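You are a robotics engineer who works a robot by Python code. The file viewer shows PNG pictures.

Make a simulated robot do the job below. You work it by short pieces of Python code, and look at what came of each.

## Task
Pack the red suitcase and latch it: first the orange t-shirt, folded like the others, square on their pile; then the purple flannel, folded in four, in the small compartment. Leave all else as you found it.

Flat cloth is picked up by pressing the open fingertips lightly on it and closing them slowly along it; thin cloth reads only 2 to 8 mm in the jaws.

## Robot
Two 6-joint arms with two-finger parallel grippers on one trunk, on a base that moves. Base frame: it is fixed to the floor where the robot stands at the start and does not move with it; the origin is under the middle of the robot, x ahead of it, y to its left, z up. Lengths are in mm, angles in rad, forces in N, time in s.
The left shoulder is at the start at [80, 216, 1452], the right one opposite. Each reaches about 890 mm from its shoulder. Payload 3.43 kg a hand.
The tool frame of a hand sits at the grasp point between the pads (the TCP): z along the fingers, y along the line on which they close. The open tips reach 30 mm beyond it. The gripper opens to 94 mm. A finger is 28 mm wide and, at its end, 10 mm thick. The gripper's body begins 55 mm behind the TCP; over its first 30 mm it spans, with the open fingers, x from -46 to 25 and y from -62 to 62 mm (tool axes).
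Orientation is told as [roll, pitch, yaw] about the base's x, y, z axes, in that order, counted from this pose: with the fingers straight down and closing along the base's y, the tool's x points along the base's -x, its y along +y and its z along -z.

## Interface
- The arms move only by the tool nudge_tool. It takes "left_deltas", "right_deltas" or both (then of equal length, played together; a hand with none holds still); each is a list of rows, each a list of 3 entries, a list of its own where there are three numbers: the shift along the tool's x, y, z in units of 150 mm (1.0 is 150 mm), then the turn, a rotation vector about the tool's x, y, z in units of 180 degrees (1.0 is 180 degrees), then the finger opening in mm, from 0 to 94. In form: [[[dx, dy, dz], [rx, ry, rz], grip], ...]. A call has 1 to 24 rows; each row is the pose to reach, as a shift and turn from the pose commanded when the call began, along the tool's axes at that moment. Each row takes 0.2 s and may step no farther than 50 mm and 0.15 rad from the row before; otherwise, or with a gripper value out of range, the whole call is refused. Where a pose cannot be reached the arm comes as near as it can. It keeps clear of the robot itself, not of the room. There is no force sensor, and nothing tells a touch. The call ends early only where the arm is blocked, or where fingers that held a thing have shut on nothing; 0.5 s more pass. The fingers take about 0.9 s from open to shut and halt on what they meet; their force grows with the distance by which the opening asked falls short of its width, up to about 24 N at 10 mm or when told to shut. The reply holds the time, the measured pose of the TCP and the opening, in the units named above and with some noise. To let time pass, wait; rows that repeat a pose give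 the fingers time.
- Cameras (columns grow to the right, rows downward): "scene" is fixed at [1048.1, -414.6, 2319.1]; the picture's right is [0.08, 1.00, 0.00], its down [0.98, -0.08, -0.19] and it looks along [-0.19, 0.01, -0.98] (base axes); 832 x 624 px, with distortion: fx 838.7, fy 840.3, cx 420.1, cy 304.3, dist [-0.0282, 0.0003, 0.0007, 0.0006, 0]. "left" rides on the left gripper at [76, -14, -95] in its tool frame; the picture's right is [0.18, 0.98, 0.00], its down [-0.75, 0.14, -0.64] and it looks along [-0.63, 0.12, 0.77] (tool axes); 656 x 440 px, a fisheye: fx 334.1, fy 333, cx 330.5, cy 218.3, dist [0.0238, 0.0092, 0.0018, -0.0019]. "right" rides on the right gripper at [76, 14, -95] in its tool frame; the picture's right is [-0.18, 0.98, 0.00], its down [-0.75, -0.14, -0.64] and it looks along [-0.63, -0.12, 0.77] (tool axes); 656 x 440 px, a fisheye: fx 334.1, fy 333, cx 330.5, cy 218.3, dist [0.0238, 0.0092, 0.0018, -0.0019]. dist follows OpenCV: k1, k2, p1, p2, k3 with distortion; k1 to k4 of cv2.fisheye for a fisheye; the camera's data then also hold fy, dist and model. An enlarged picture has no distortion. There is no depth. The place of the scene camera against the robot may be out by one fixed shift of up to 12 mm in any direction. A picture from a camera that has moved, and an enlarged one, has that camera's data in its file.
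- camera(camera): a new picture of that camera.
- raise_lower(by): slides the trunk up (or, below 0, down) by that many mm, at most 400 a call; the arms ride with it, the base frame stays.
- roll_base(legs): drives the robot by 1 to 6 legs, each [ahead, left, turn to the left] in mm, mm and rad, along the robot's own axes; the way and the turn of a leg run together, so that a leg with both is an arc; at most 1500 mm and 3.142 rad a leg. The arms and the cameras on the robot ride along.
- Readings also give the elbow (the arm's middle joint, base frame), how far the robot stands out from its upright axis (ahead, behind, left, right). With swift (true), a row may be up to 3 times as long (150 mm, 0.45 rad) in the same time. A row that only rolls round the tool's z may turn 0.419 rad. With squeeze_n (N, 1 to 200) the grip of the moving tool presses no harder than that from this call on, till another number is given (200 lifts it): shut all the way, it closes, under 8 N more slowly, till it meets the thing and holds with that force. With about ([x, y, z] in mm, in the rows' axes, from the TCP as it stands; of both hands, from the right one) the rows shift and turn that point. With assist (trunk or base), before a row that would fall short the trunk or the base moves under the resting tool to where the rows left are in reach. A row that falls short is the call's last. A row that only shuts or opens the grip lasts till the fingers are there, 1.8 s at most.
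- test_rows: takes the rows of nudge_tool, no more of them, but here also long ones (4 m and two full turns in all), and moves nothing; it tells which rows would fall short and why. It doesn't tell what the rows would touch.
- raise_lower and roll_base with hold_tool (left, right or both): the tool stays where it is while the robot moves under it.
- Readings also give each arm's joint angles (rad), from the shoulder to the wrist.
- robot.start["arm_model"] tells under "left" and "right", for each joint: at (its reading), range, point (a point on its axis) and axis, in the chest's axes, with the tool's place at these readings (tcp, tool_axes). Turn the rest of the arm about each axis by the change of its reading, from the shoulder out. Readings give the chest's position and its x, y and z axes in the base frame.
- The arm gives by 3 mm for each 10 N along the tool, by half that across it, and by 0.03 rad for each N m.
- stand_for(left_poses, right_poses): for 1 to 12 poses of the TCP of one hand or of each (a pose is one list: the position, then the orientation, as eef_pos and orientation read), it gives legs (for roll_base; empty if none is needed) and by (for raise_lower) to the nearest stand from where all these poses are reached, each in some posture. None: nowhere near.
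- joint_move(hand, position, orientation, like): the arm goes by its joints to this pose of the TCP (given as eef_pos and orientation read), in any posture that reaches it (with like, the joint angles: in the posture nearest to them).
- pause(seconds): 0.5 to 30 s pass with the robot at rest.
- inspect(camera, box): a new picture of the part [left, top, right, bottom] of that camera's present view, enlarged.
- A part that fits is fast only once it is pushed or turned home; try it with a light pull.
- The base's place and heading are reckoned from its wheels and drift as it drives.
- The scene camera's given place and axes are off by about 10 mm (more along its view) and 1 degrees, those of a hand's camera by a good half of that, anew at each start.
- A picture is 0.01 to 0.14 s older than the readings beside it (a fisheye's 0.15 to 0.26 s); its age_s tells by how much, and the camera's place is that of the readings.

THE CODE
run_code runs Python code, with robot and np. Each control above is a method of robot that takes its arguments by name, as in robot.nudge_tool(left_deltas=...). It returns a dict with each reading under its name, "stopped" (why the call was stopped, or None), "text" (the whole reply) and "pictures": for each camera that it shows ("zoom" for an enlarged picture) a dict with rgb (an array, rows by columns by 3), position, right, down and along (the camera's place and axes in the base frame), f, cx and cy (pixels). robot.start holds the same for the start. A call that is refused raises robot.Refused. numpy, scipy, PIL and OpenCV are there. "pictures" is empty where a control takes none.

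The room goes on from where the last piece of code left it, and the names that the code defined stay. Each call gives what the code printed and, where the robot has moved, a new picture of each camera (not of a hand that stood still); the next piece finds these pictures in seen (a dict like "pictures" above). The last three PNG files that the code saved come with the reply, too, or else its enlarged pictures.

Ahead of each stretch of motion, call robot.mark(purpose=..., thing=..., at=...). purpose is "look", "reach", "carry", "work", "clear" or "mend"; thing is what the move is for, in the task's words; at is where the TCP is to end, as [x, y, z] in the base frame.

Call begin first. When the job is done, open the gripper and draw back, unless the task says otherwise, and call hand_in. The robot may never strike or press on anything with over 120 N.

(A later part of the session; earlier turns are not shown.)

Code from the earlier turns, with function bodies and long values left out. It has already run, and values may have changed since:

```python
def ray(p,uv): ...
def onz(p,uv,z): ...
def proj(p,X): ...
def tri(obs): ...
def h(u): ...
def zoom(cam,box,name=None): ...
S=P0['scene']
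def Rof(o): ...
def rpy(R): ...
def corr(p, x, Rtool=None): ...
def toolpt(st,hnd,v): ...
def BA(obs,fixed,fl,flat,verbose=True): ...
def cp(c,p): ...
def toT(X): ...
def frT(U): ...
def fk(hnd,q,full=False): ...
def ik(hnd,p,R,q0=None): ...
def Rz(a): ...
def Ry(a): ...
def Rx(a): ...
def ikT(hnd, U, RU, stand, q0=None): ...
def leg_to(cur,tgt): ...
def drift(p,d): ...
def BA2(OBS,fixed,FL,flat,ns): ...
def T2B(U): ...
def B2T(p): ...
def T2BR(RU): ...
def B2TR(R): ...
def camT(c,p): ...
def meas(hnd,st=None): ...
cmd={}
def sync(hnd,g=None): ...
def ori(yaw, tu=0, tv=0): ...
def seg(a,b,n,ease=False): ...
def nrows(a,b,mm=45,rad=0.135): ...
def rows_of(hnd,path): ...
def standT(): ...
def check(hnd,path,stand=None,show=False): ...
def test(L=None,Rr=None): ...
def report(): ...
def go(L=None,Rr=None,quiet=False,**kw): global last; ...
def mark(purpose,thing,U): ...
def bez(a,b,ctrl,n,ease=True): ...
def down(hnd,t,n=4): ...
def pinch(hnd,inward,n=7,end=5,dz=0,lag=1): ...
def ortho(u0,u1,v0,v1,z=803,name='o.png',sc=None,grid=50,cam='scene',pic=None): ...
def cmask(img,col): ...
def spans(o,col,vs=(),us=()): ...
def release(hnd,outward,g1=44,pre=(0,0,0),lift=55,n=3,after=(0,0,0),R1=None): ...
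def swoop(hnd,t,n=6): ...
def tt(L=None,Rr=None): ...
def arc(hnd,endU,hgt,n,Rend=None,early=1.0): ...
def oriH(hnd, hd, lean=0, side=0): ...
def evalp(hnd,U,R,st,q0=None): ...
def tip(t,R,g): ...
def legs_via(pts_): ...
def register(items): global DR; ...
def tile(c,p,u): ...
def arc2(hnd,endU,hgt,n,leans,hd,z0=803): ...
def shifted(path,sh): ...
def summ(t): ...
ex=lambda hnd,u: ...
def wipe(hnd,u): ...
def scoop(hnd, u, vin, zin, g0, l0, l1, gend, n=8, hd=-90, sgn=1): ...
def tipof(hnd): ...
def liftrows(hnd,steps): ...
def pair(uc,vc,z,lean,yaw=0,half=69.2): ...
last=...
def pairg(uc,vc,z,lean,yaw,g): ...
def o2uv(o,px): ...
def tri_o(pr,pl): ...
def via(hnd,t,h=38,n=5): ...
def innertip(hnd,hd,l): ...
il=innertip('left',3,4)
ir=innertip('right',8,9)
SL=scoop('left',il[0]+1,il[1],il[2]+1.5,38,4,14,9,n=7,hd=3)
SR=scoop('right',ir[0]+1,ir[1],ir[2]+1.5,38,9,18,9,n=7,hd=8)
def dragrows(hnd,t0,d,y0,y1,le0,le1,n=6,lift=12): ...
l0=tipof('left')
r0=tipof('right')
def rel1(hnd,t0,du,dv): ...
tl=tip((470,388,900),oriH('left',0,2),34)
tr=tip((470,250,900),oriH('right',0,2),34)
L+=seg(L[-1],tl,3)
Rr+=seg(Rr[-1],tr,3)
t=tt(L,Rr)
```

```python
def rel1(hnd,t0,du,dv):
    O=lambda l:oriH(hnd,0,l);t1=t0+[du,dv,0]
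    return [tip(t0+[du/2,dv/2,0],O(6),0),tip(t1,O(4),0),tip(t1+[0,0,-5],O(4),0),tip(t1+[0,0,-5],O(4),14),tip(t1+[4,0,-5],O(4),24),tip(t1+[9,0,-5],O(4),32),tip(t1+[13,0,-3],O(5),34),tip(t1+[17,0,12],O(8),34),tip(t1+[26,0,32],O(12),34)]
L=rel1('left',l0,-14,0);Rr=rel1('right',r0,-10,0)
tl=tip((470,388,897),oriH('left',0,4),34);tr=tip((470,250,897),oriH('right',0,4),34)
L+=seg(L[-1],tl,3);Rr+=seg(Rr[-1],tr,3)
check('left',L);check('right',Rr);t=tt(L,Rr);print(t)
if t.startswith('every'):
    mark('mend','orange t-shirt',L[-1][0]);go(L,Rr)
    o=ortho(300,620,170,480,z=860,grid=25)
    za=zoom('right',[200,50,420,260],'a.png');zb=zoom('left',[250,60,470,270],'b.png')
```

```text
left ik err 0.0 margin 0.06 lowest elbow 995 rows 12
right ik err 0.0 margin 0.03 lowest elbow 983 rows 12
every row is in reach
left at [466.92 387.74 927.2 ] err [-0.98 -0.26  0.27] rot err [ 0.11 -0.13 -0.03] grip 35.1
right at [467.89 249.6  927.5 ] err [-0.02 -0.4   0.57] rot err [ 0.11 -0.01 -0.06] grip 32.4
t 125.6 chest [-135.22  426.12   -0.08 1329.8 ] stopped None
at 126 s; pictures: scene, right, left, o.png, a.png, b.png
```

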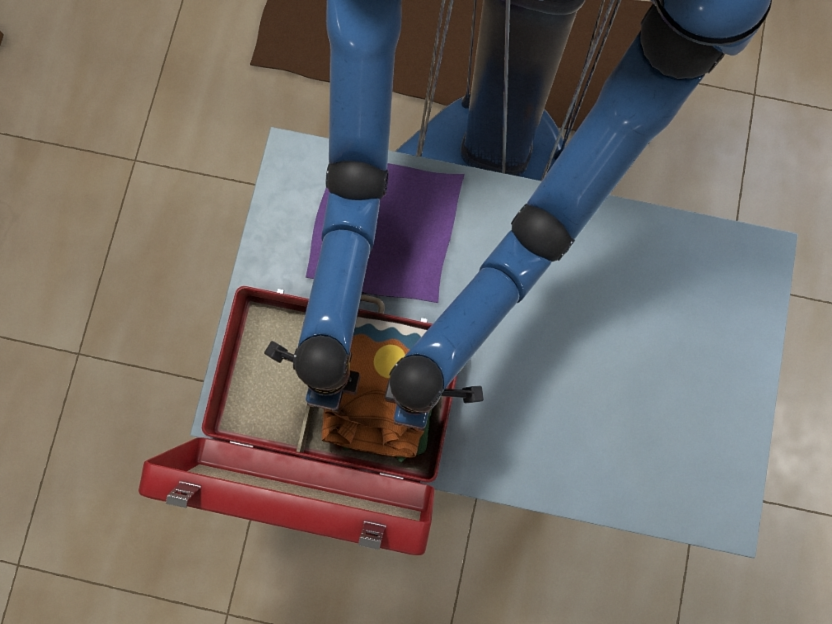

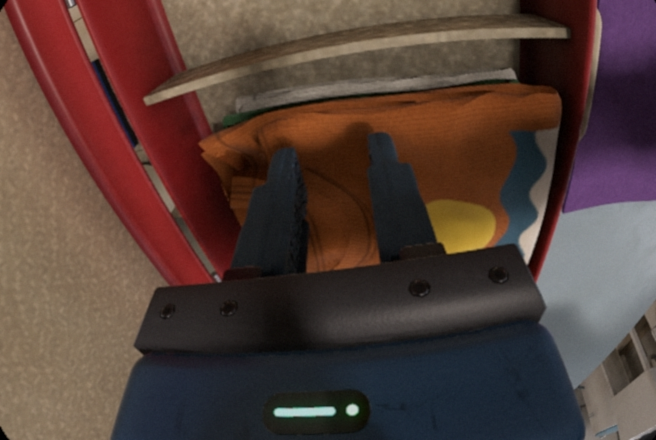

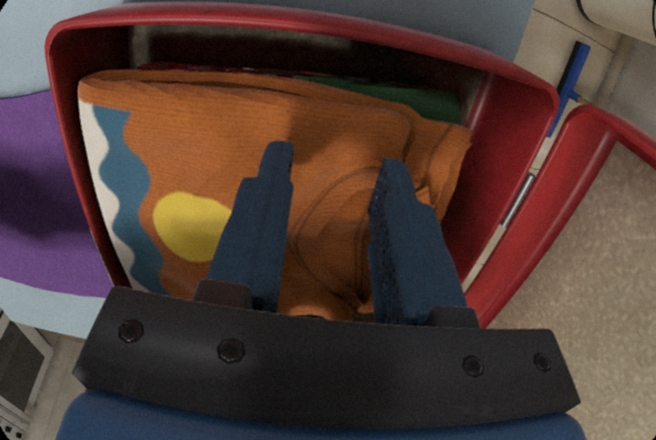

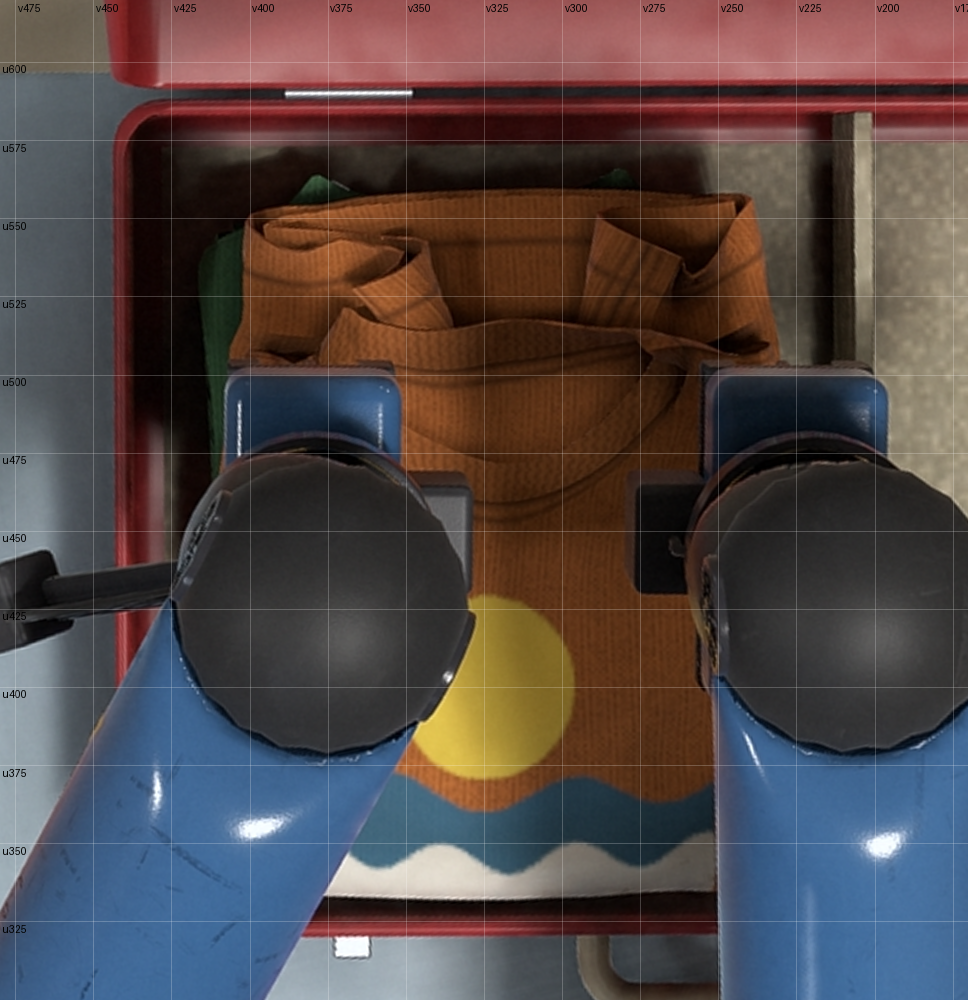

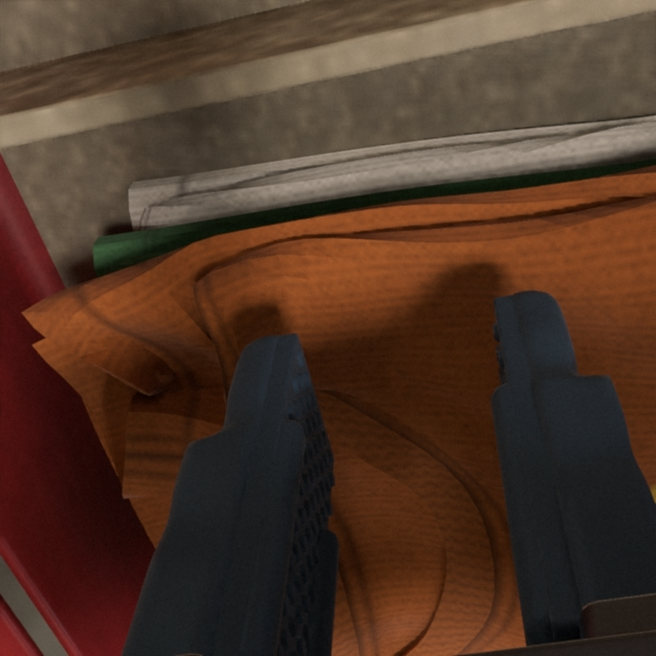

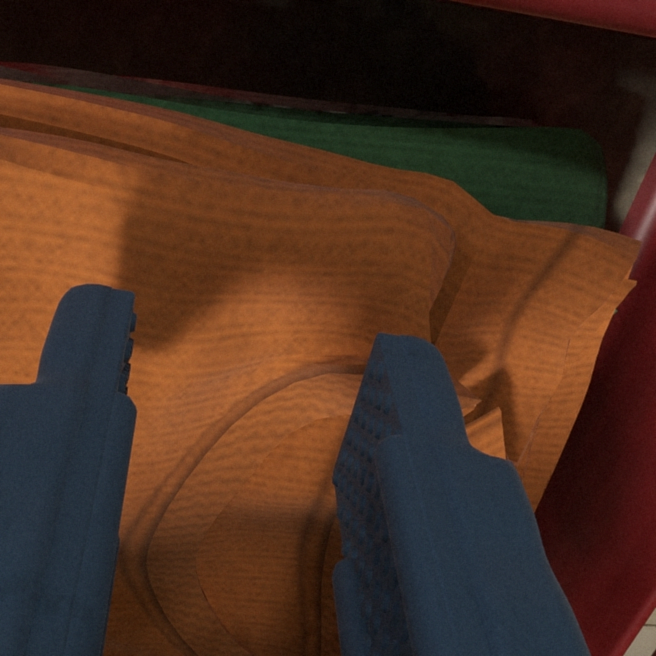

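```python
tl=tip((498,388,857.3),oriH('left',0,5),32);tr=tip((499,250,857.3),oriH('right',0,5),32)
def via2(hnd,t,h=22):
    a=cmd[hnd];mid=(t[0]+[0,0,h],t[1],t[2]);return seg(a,mid,2)+seg(mid,t,3)
L=via2('left',tl);Rr=via2('right',tr)
t=tt(L,Rr);print(t)
if t.startswith('every'):
    mark('mend','orange t-shirt',tl[0]);go(L,Rr)
    za=zoom('right',[220,70,420,260],'a.png');zb=zoom('left',[250,80,450,270],'b.png')
```

```text
every row is in reach
left at [494.07 387.67 889.1 ] err [-1.32 -0.33  1.91] rot err [-0.11  0.02 -0.03] grip 32.1
right at [495.7  249.73 888.9 ] err [-0.68 -0.27  1.71] rot err [ 0.23  0.07 -0.06] grip 32.4
t 127.1 chest [-136.54  426.35   -0.08 1329.9 ] stopped None
at 127 s; pictures: scene, right, left, a.png, b.png
```

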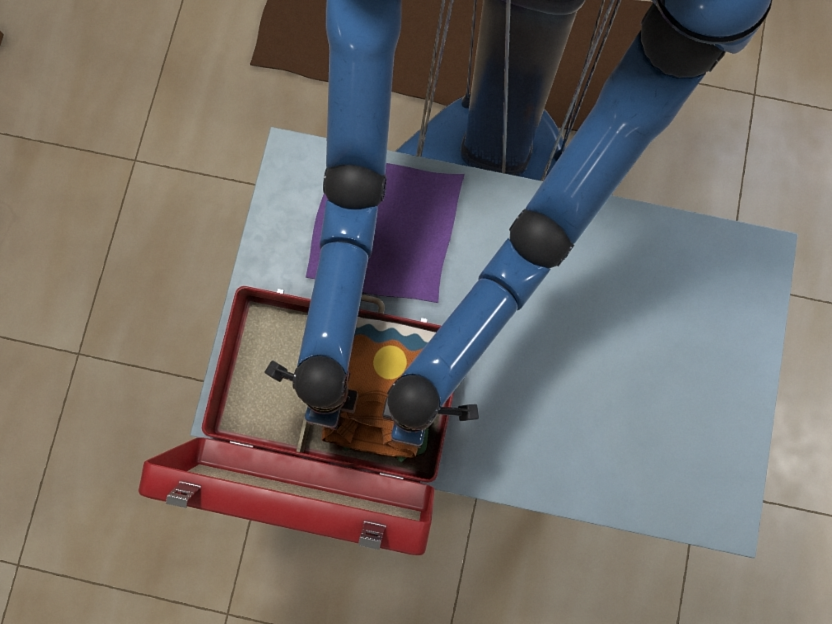

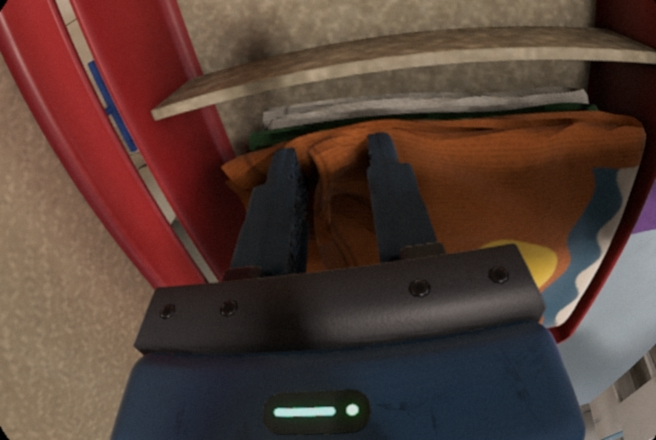

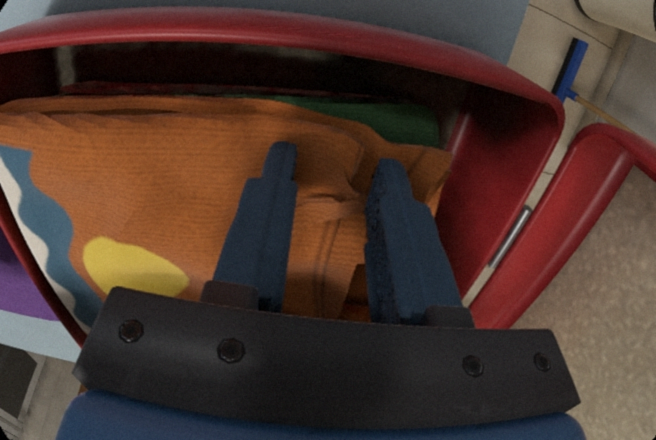

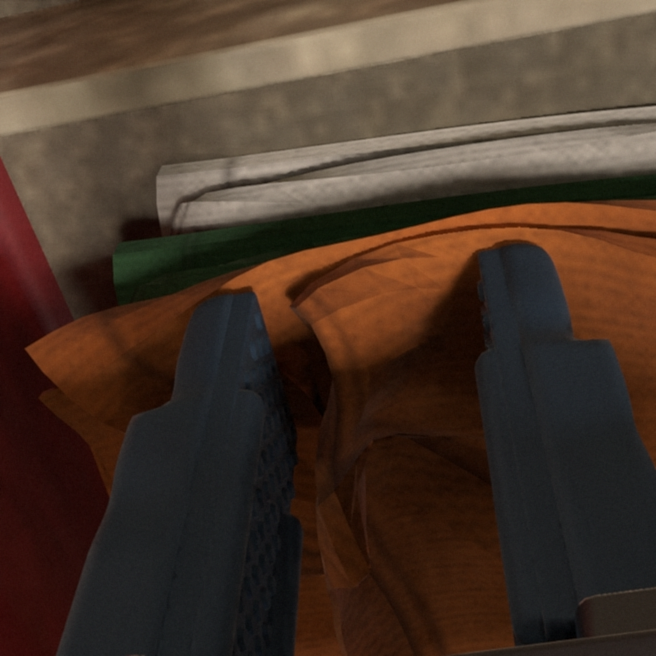

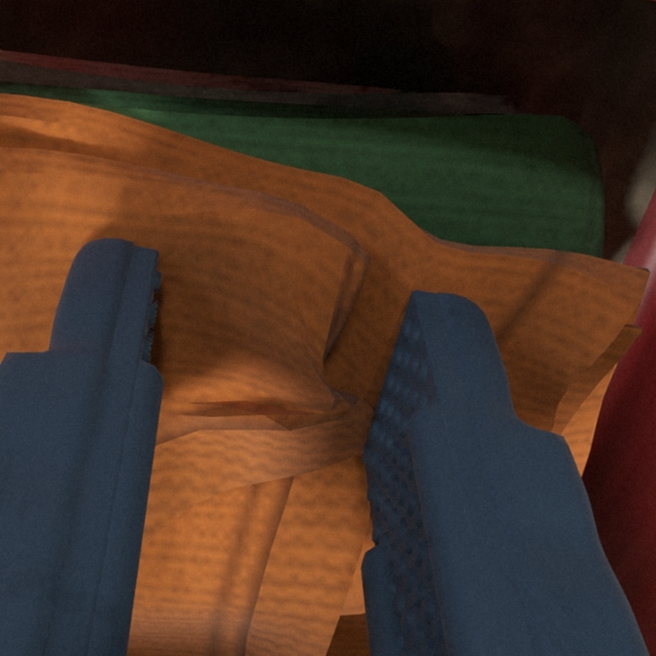

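```python
L=pinch('left',(-1,0,0),n=5,end=6,dz=1.0,lag=0);Rr=pinch('right',(-1,0,0),n=5,end=6,dz=1.0,lag=0)
for P_,dv in((L,1),(Rr,1)):
    p,R,g=P_[-1];P_+= [(p,R,0),(p+[2,0,10],R,0),(p+[8,dv,16],R,0),(p+[16,2*dv,18],R,0)]
mark('mend','orange t-shirt',L[-1][0]);go(L,Rr)
za=zoom('right',[200,70,420,260],'a.png');zb=zoom('left',[250,80,470,270],'b.png')
o=ortho(300,620,170,480,z=860,grid=25)
```

```text
left at [497.04 389.59 906.6 ] err [-1.34 -0.41  0.41] rot err [ 0.29 -0.1   0.03] grip 4.2
right at [499.25 251.82 907.2 ] err [-0.13 -0.18  1.01] rot err [ 0.23  0.07 -0.06] grip 4.5
t 129.5 chest [-135.56  426.23   -0.08 1329.8 ] stopped None
at 130 s; pictures: scene, right, left, a.png, b.png, o.png
```

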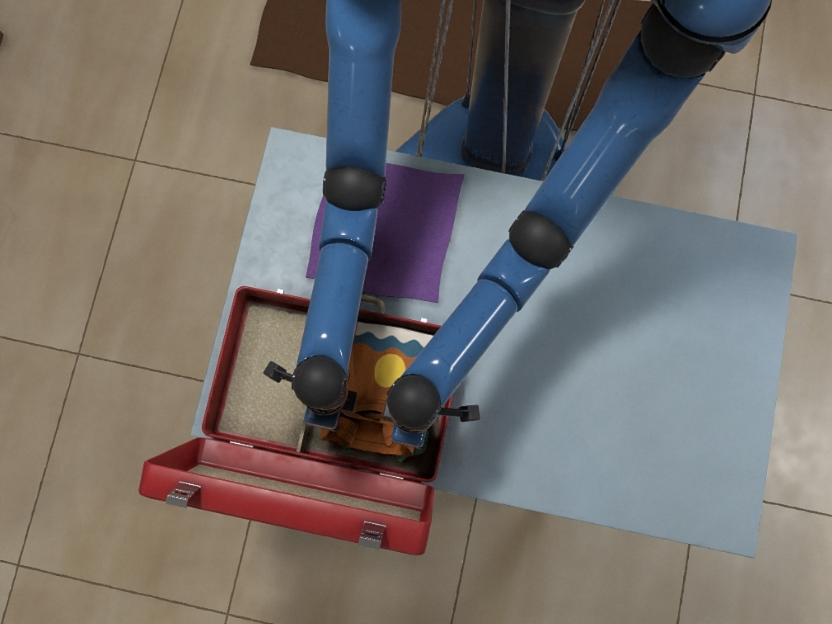

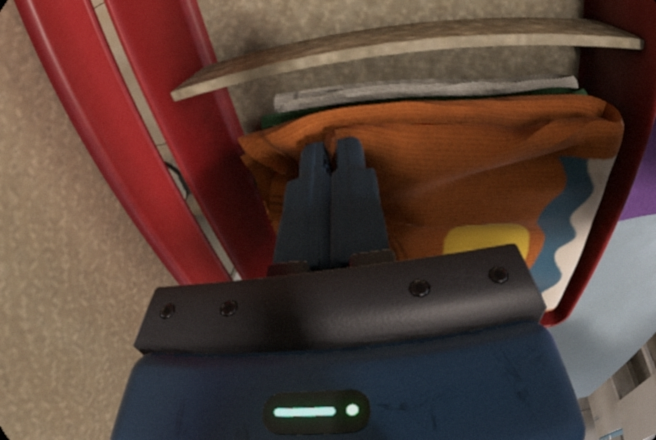

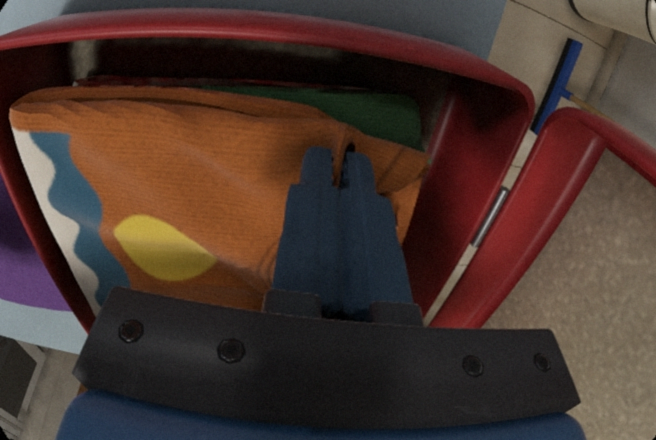

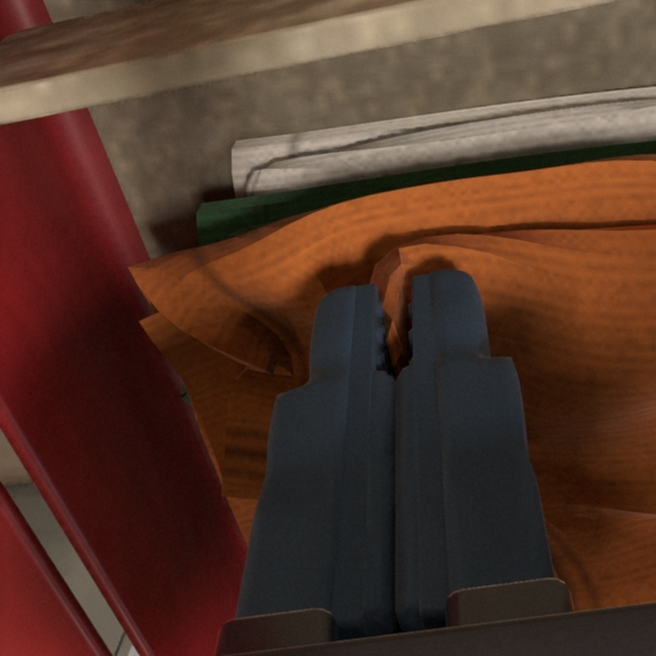

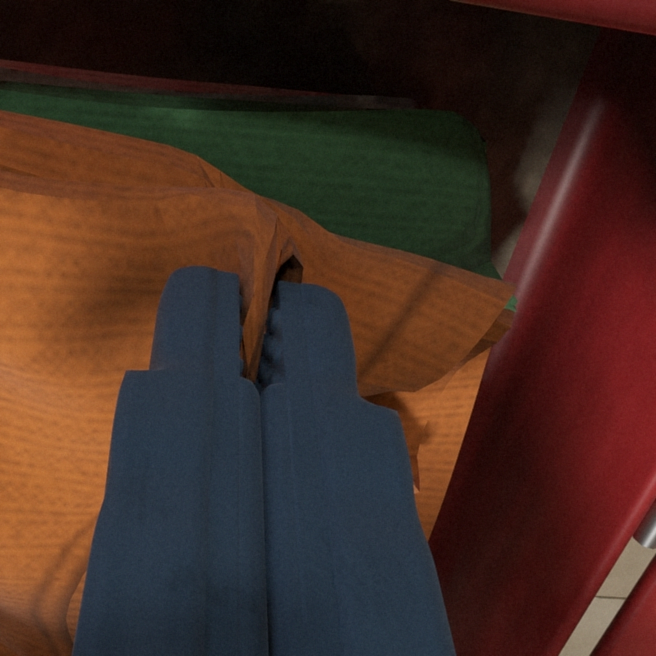

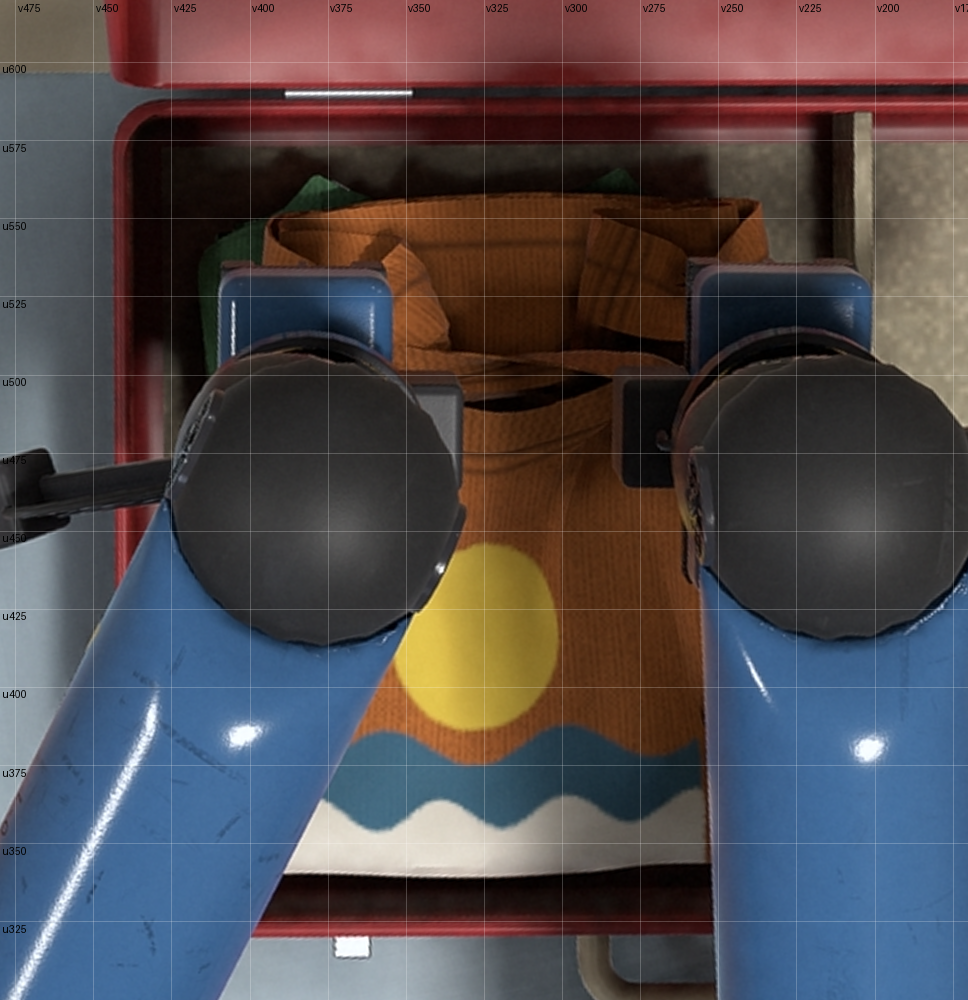

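```python
L=[];Rr=[]
for P_,hnd,dv in((L,'left',4),(Rr,'right',0)):
    p,R,g=cmd[hnd];P_+=[(p+[9,dv*.3,0],R,0),(p+[18,dv*.7,-3],R,0),(p+[24,dv,-8],R,0),(p+[26,dv,-14],R,0)]
mark('mend','orange t-shirt',L[-1][0]);go(L,Rr)
za=zoom('right',[200,70,420,260],'a.png');zb=zoom('left',[250,80,470,270],'b.png')
o=ortho(300,620,170,480,z=860,grid=25)
```

```text
left at [522.69 393.87 893.5 ] err [-1.7  -0.13  1.31] rot err [ 0.17 -0.1   0.03] grip 4.2
right at [524.11 252.43 894.4 ] err [-1.27  0.43  2.21] rot err [ 0.23  0.07 -0.06] grip 4.8
t 130.9 chest [-136.32  426.31   -0.08 1329.9 ] stopped None
at 132 s; pictures: scene, right, left, a.png, b.png, o.png
```

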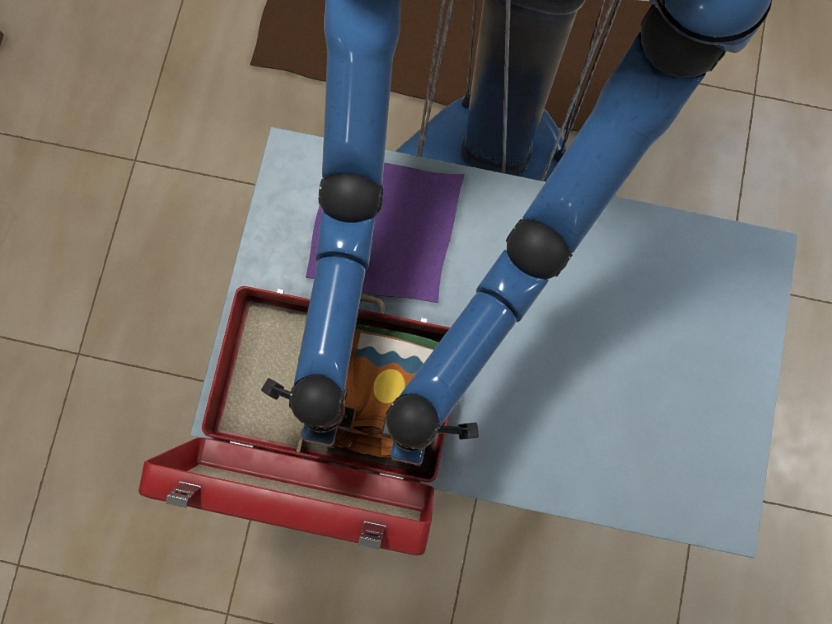

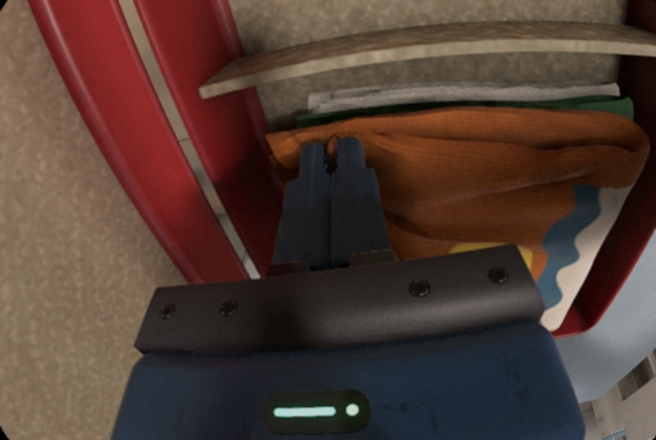

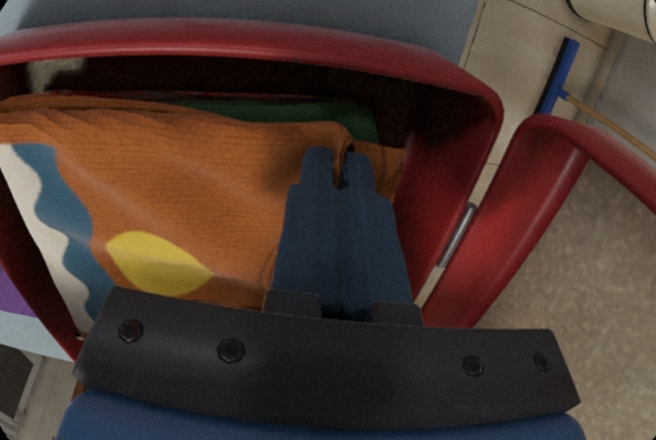

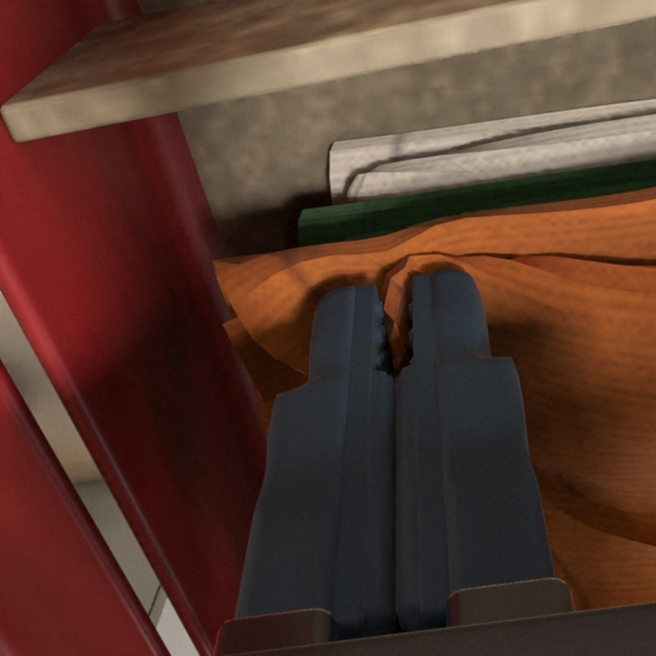

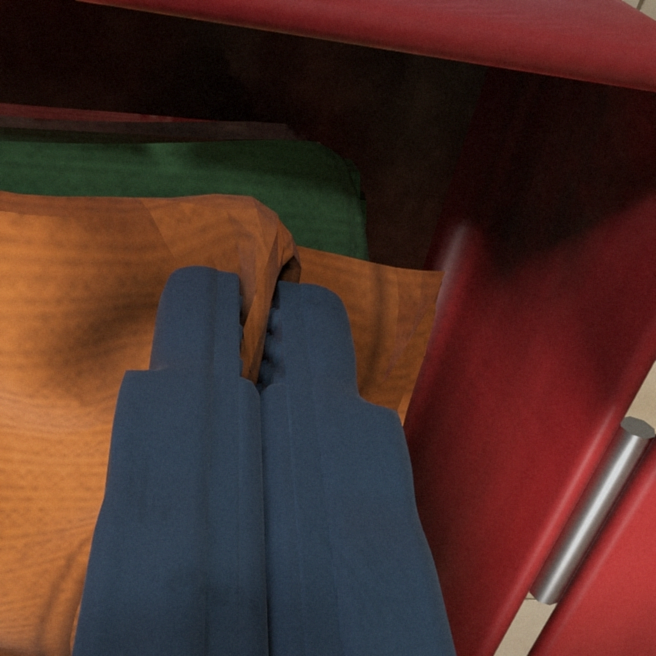

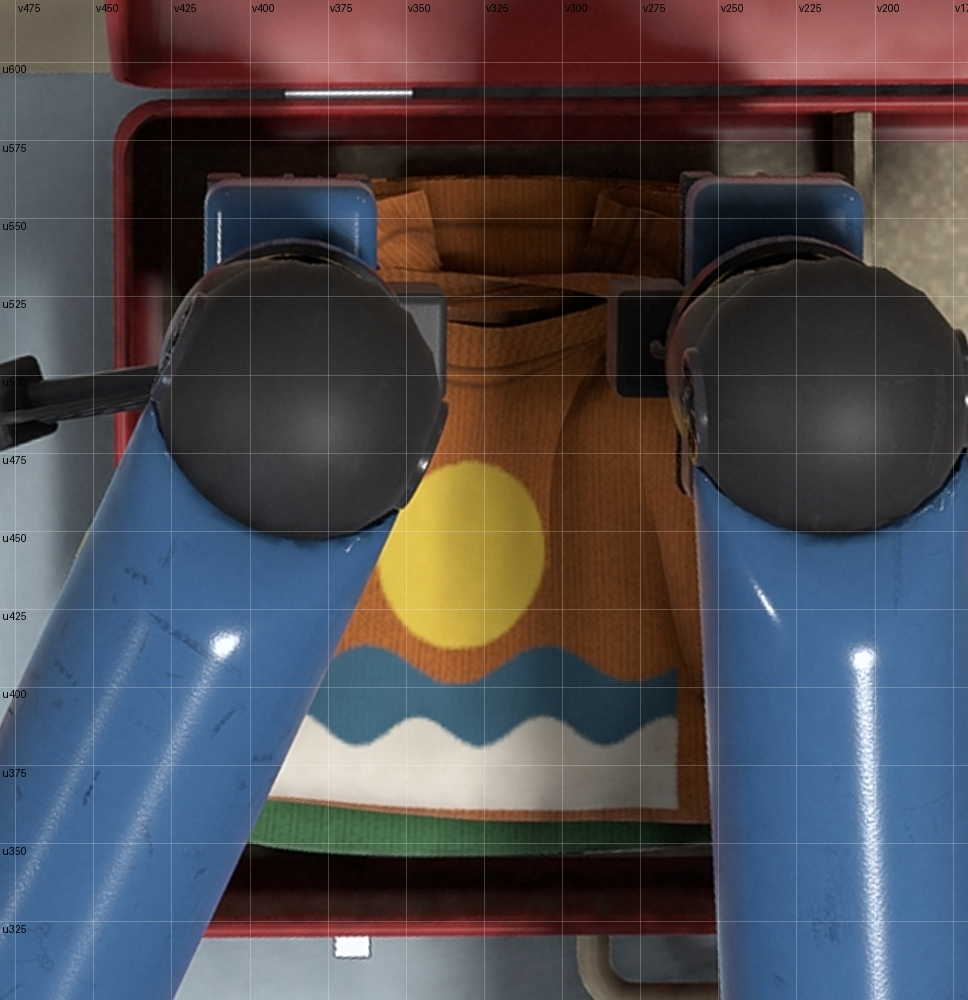

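```python
def rel2(hnd):
    t0=tipof(hnd);O=lambda l:oriH(hnd,0,l)
    return [tip(t0+[0,0,2],O(5),14),tip(t0+[5,0,4],O(5),24),tip(t0+[11,0,5],O(5),30),tip(t0+[18,0,7],O(5),30),tip(t0+[24,0,12],O(6),30),tip(t0+[24,0,30],O(8),30),tip(t0+[5,0,48],O(13),30)]
L=rel2('left');Rr=rel2('right')
L+=seg(L[-1],tip((345,400,915),oriH('left',0,22),36),5);Rr+=seg(Rr[-1],tip((345,225,915),oriH('right',0,22),36),5)
check('left',L);check('right',Rr);t=tt(L,Rr);print(t)
if t.startswith('every'):
    mark('clear','orange t-shirt',L[-1][0]);go(L,Rr)
    o=ortho(300,620,170,480,z=865,grid=25)
```

```text
left ik err 0.0 margin 0.13 lowest elbow 979 rows 12
right ik err 0.0 margin 0.16 lowest elbow 970 rows 12
every row is in reach
left at [331.99 400.56 943.6 ] err [-1.77  0.56  0.78] rot err [-0.29 -0.12 -0.03] grip 36.3
right at [332.23 225.17 944.1 ] err [-1.53  0.17  1.28] rot err [ 0.11 -0.29 -0.07] grip 36.6
t 135.0 chest [-136.41  426.29   -0.08 1329.8 ] stopped None
at 135 s; pictures: scene, right, left, o.png
```

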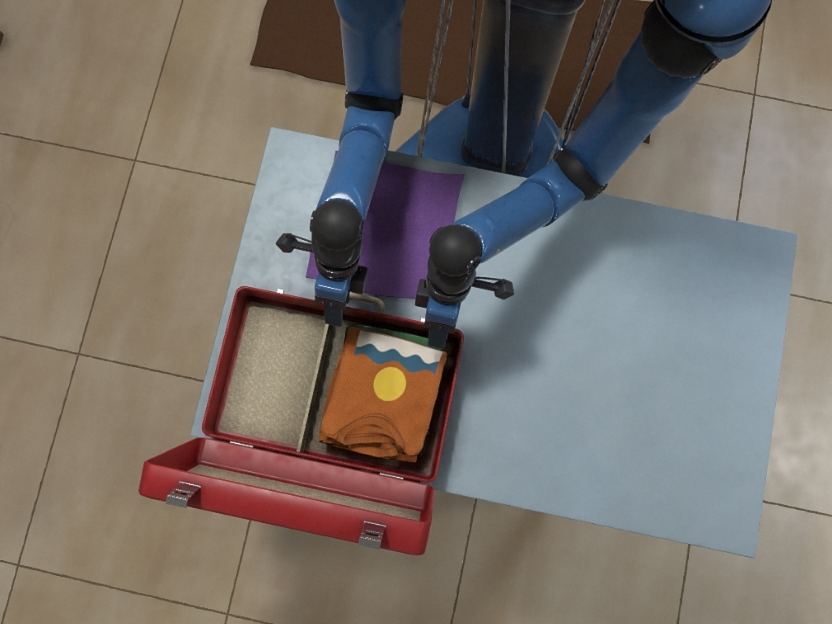

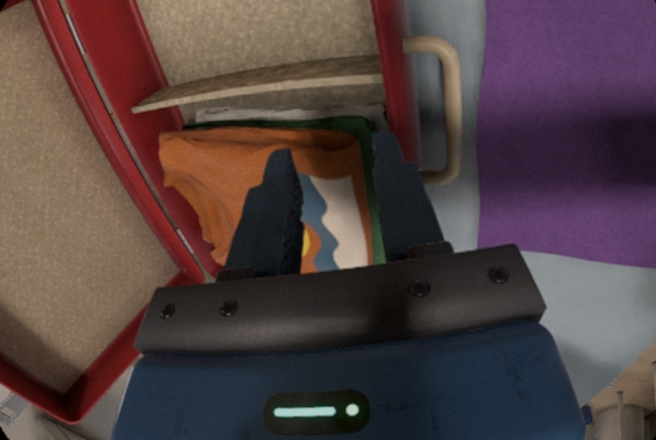

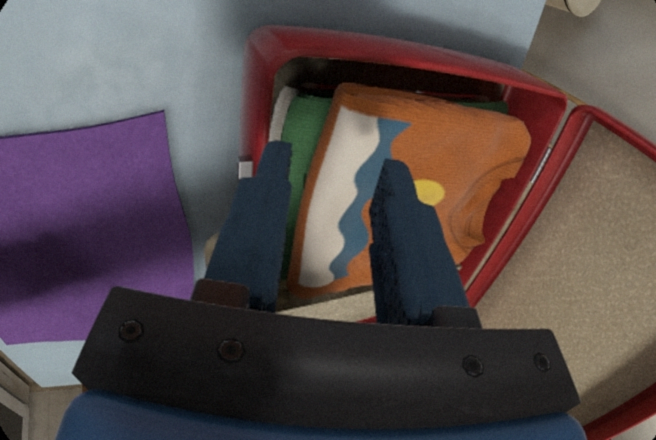

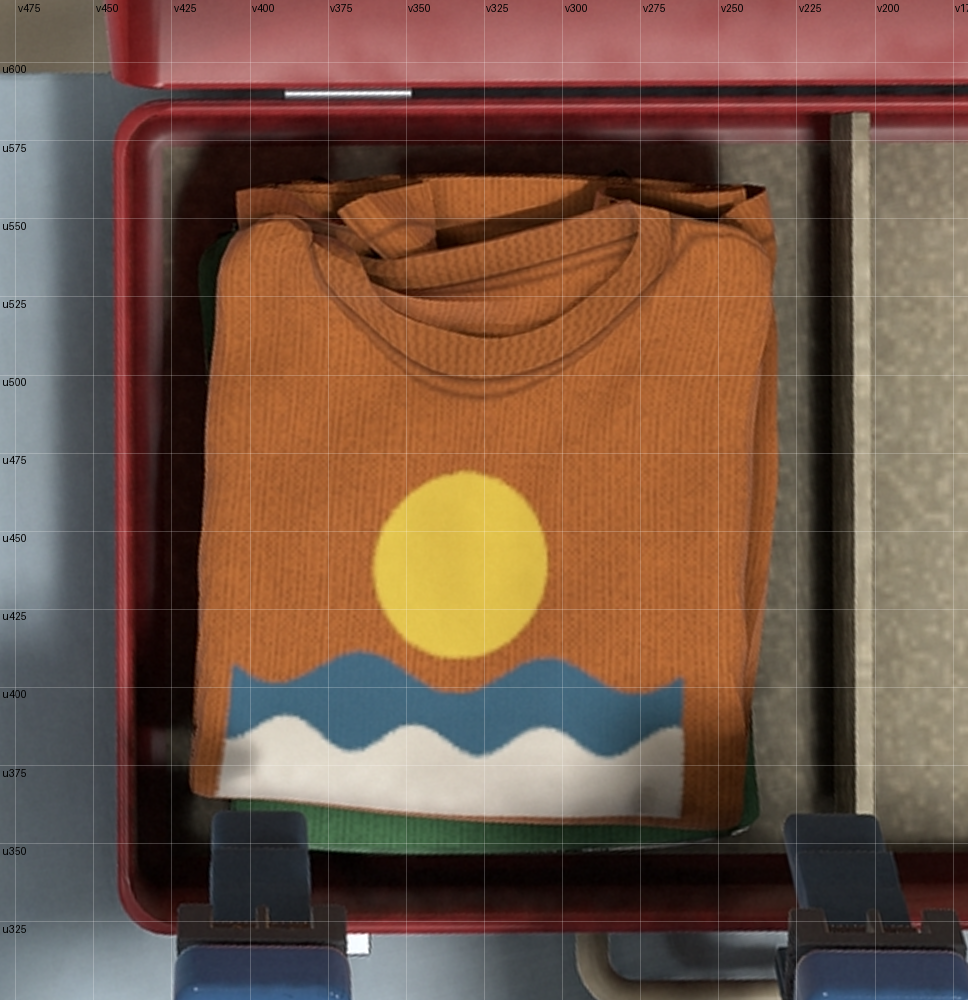

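```python
P9=dict(seen)
zl=zoom('left',[270,60,560,320],'a.png');zr=zoom('right',[140,90,400,290],'b.png');zs=zoom('scene',[310,315,460,475],'c.png')
```

```text
at 135 s; pictures: a.png, b.png, c.png
```

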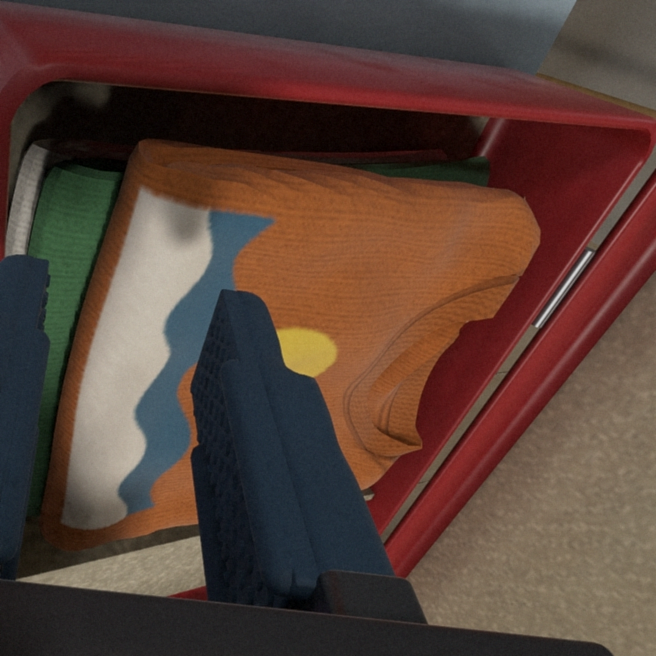

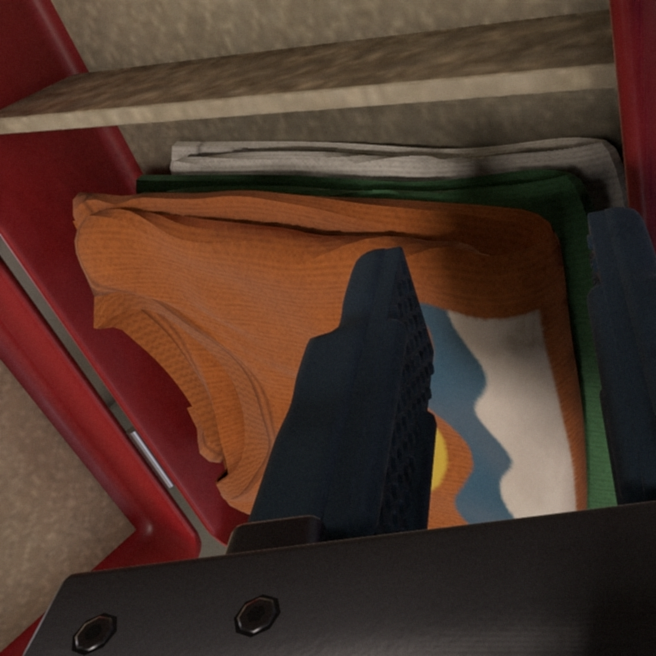

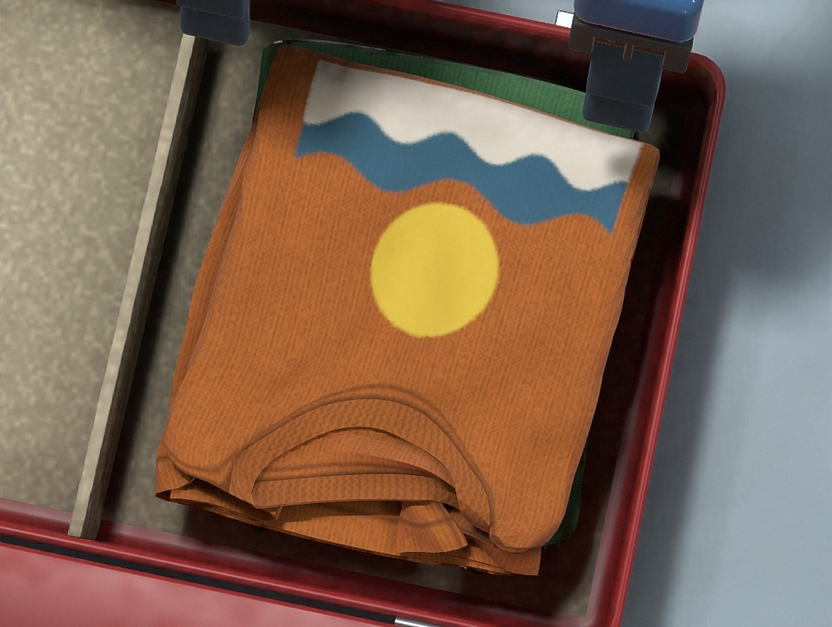

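```python
l_=camT('left',zl);r_=camT('right',zr);s_=camT('scene',zs)
for k,o_ in dict(blueL=[(l_,(277,218)),(s_,(613,234))],whiteL=[(l_,(140,187)),(s_,(642,143))],blueR=[(l_,(152,510)),(s_,(296,157))],whiteR=[(r_,(540,310)),(s_,(319,59))],collarR=[(r_,(94,328)),(s_,(254,505))],collarR2=[(l_,(422,449)),(s_,(254,505))],neckL=[(l_,(522,274)),(s_,(492,535))],suntop=[(l_,(337,355)),(s_,(425,337))],wave=[(r_,(487,380)),(s_,(358,112))],wave2=[(r_,(512,465)),(s_,(450,132))]).items(): print(k,tri(o_))
```

```text
blueL (array([408.97, 406.93, 876.25]), [0.47267397183860344, 0.47267397183864934])
whiteL (array([365.78, 411.22, 866.03]), [0.5336436750599408, 0.5336436750599267])
blueR (array([403.5 , 262.67, 869.97]), [0.24825661658845838, 0.24825661658843443])
whiteR (array([358.52, 263.27, 869.36]), [0.41387470424047923, 0.4138747042405374])
collarR (array([554.74, 280.26, 879.12]), [0.8858229317861342, 0.8858229317862244])
collarR2 (array([555.29, 279.64, 878.77]), [0.22210379333076485, 0.22210379333076624])
neckL (array([546.5 , 382.47, 875.73]), [0.4324032131452806, 0.43240321314511665])
suntop (array([471.21, 338.77, 868.15]), [4.079005976831495, 4.0790059768313345])
wave (array([378.49, 286.45, 876.73]), [1.111904245501473, 1.111904245501395])
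wave2 (array([378.41, 327.78, 874.92]), [1.196860848758734, 1.1968608487586574])
at 135 s; pictures: none, as the robot has not moved
```

```python
o=ortho(-10,340,90,430,z=802,pic=S,name='o.png',grid=25)
spans(o,'purple',vs=(140,150,165,200,260,320,355,368,378),us=(30,45,100,150,210,260))
c=standT();st=(c[0]-110*np.cos(c[2]),c[1]-110*np.sin(c[2]),c[2],1410)
for hnd,lst in (('left',[((40,367,802),0,0),((145,367,900),0,0),((245,367,812),0,-10),((285,367,812),0,0)]),('right',[((42,151,802),0,0),((145,151,900),0,0),((245,151,812),0,-10),((210,370,804),-90,0),((210,260,900),-90,0),((210,130,812),-90,0),((210,200,950),-90,0),((460,122,1000),0,25),((370,122,812),0,5)])):
    out=[]
    for U,hd,l in lst:
        p,R,g=tip(U,oriH(hnd,hd,l),0);q,e,mg,r,ez=evalp(hnd,p,R,st,np.array(last[hnd+'_joint angles']));out.append(f'{e:4.1f}/{mg:.2f}/{r:.0f}')
    print(hnd,out)
```

```text
v=140: u 23..273 mid 148 w 250
v=150: u 24..273 mid 148 w 249
v=165: u 26..272 mid 149 w 246
v=200: u 28..274 mid 151 w 245
v=260: u 27..279 mid 153 w 252
v=320: u 27..273 mid 150 w 246
v=355: u 23..270 mid 147 w 247
v=368: u 21..270 mid 146 w 250
v=378: u 19..270 mid 144 w 251
u=30: v 134..381 mid 257 w 246
u=45: v 135..380 mid 257 w 245
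u=100: v 132..380 mid 256 w 248
u=150: v 128..380 mid 254 w 253
u=210: v 131..377 mid 254 w 246
u=260: v 135..382 mid 258 w 247
left [' 0.0/0.35/222', ' 0.0/0.08/219', ' 0.0/0.37/286', ' 0.0/0.51/284']
right [' 0.0/0.38/199', ' 0.0/0.04/243', ' 0.0/0.27/325', ' 0.0/0.39/243', ' 0.0/0.07/258', ' 0.0/0.35/278', '15.4/0.00/269', ' 0.0/0.51/398', ' 0.0/0.67/391']
at 135 s; pictures: o.png
```

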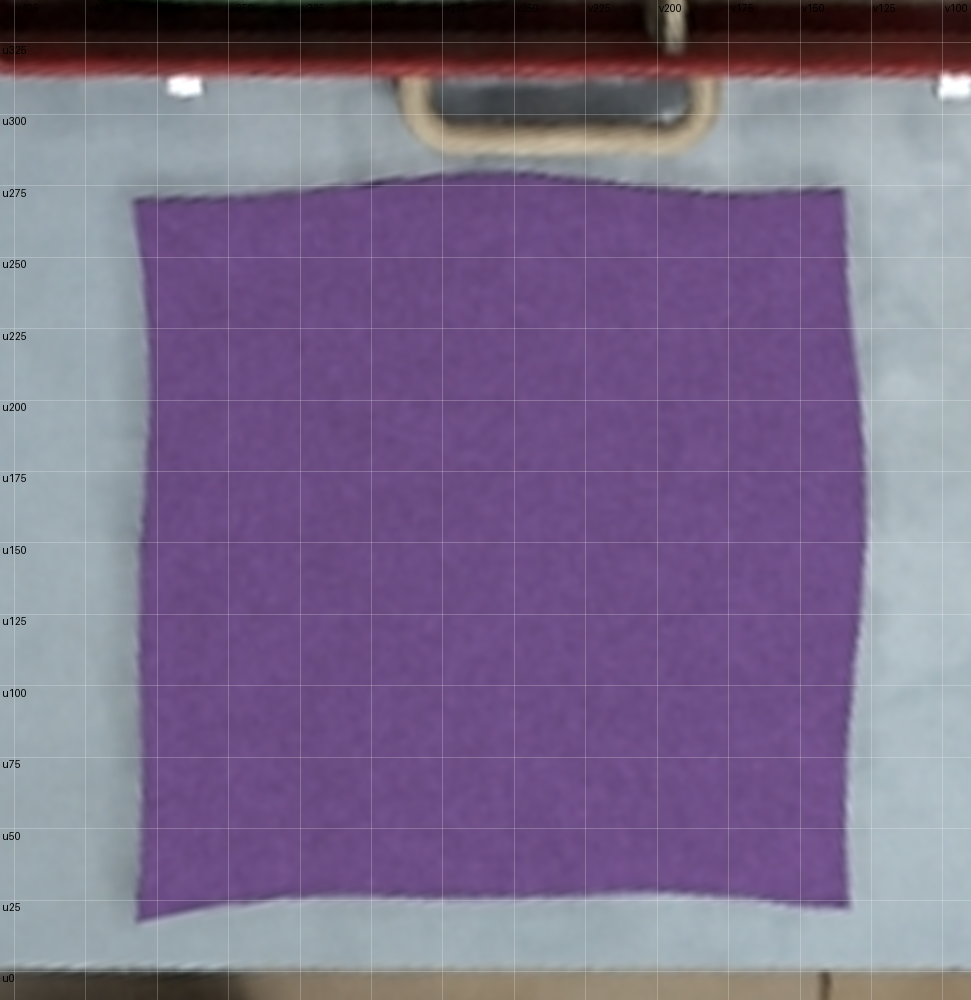

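```python
tl=tip((33.5,364,832),oriH('left',0,0),34);tr=tip((37.5,152,832),oriH('right',0,0),34)
mark('reach','purple flannel',tr[0])
last=robot.roll_base(legs=[[-110,0,0]]);print(last['stopped'])
last=robot.raise_lower(by=92,hold_tool='both');sync('left');sync('right');report()
L=bez(cmd['left'],tl,(70,370,920),8);Rr=bez(cmd['right'],tr,(70,165,920),8)
check('left',L);check('right',Rr);t=tt(L,Rr);print(t)
if t.startswith('every'): go(L,Rr)
```

```text
None
left at [220.26 409.01 942.4 ] err [0. 0. 0.] rot err [0. 0. 0.] grip 36.3
right at [221.13 234.33 943.1 ] err [0. 0. 0.] rot err [0. 0. 0.] grip 36.6
t 138.8 chest [-247.73  434.75   -0.08 1420.9 ] stopped None
left ik err 0.0 margin 0.26 lowest elbow 1057 rows 8
right ik err 0.0 margin 0.32 lowest elbow 1057 rows 8
every row is in reach
left at [ 33.99 363.92 862.3 ] err [ 0.49 -0.08  0.3 ] rot err [-0.17 -0.11 -0.15] grip 33.3
right at [ 37.22 152.48 862.7 ] err [-0.28  0.48  0.7 ] rot err [-0.11 -0.    0.16] grip 33.6
t 140.9 chest [-247.73  434.75   -0.08 1420.9 ] stopped None
at 141 s; pictures: scene, right, left
```

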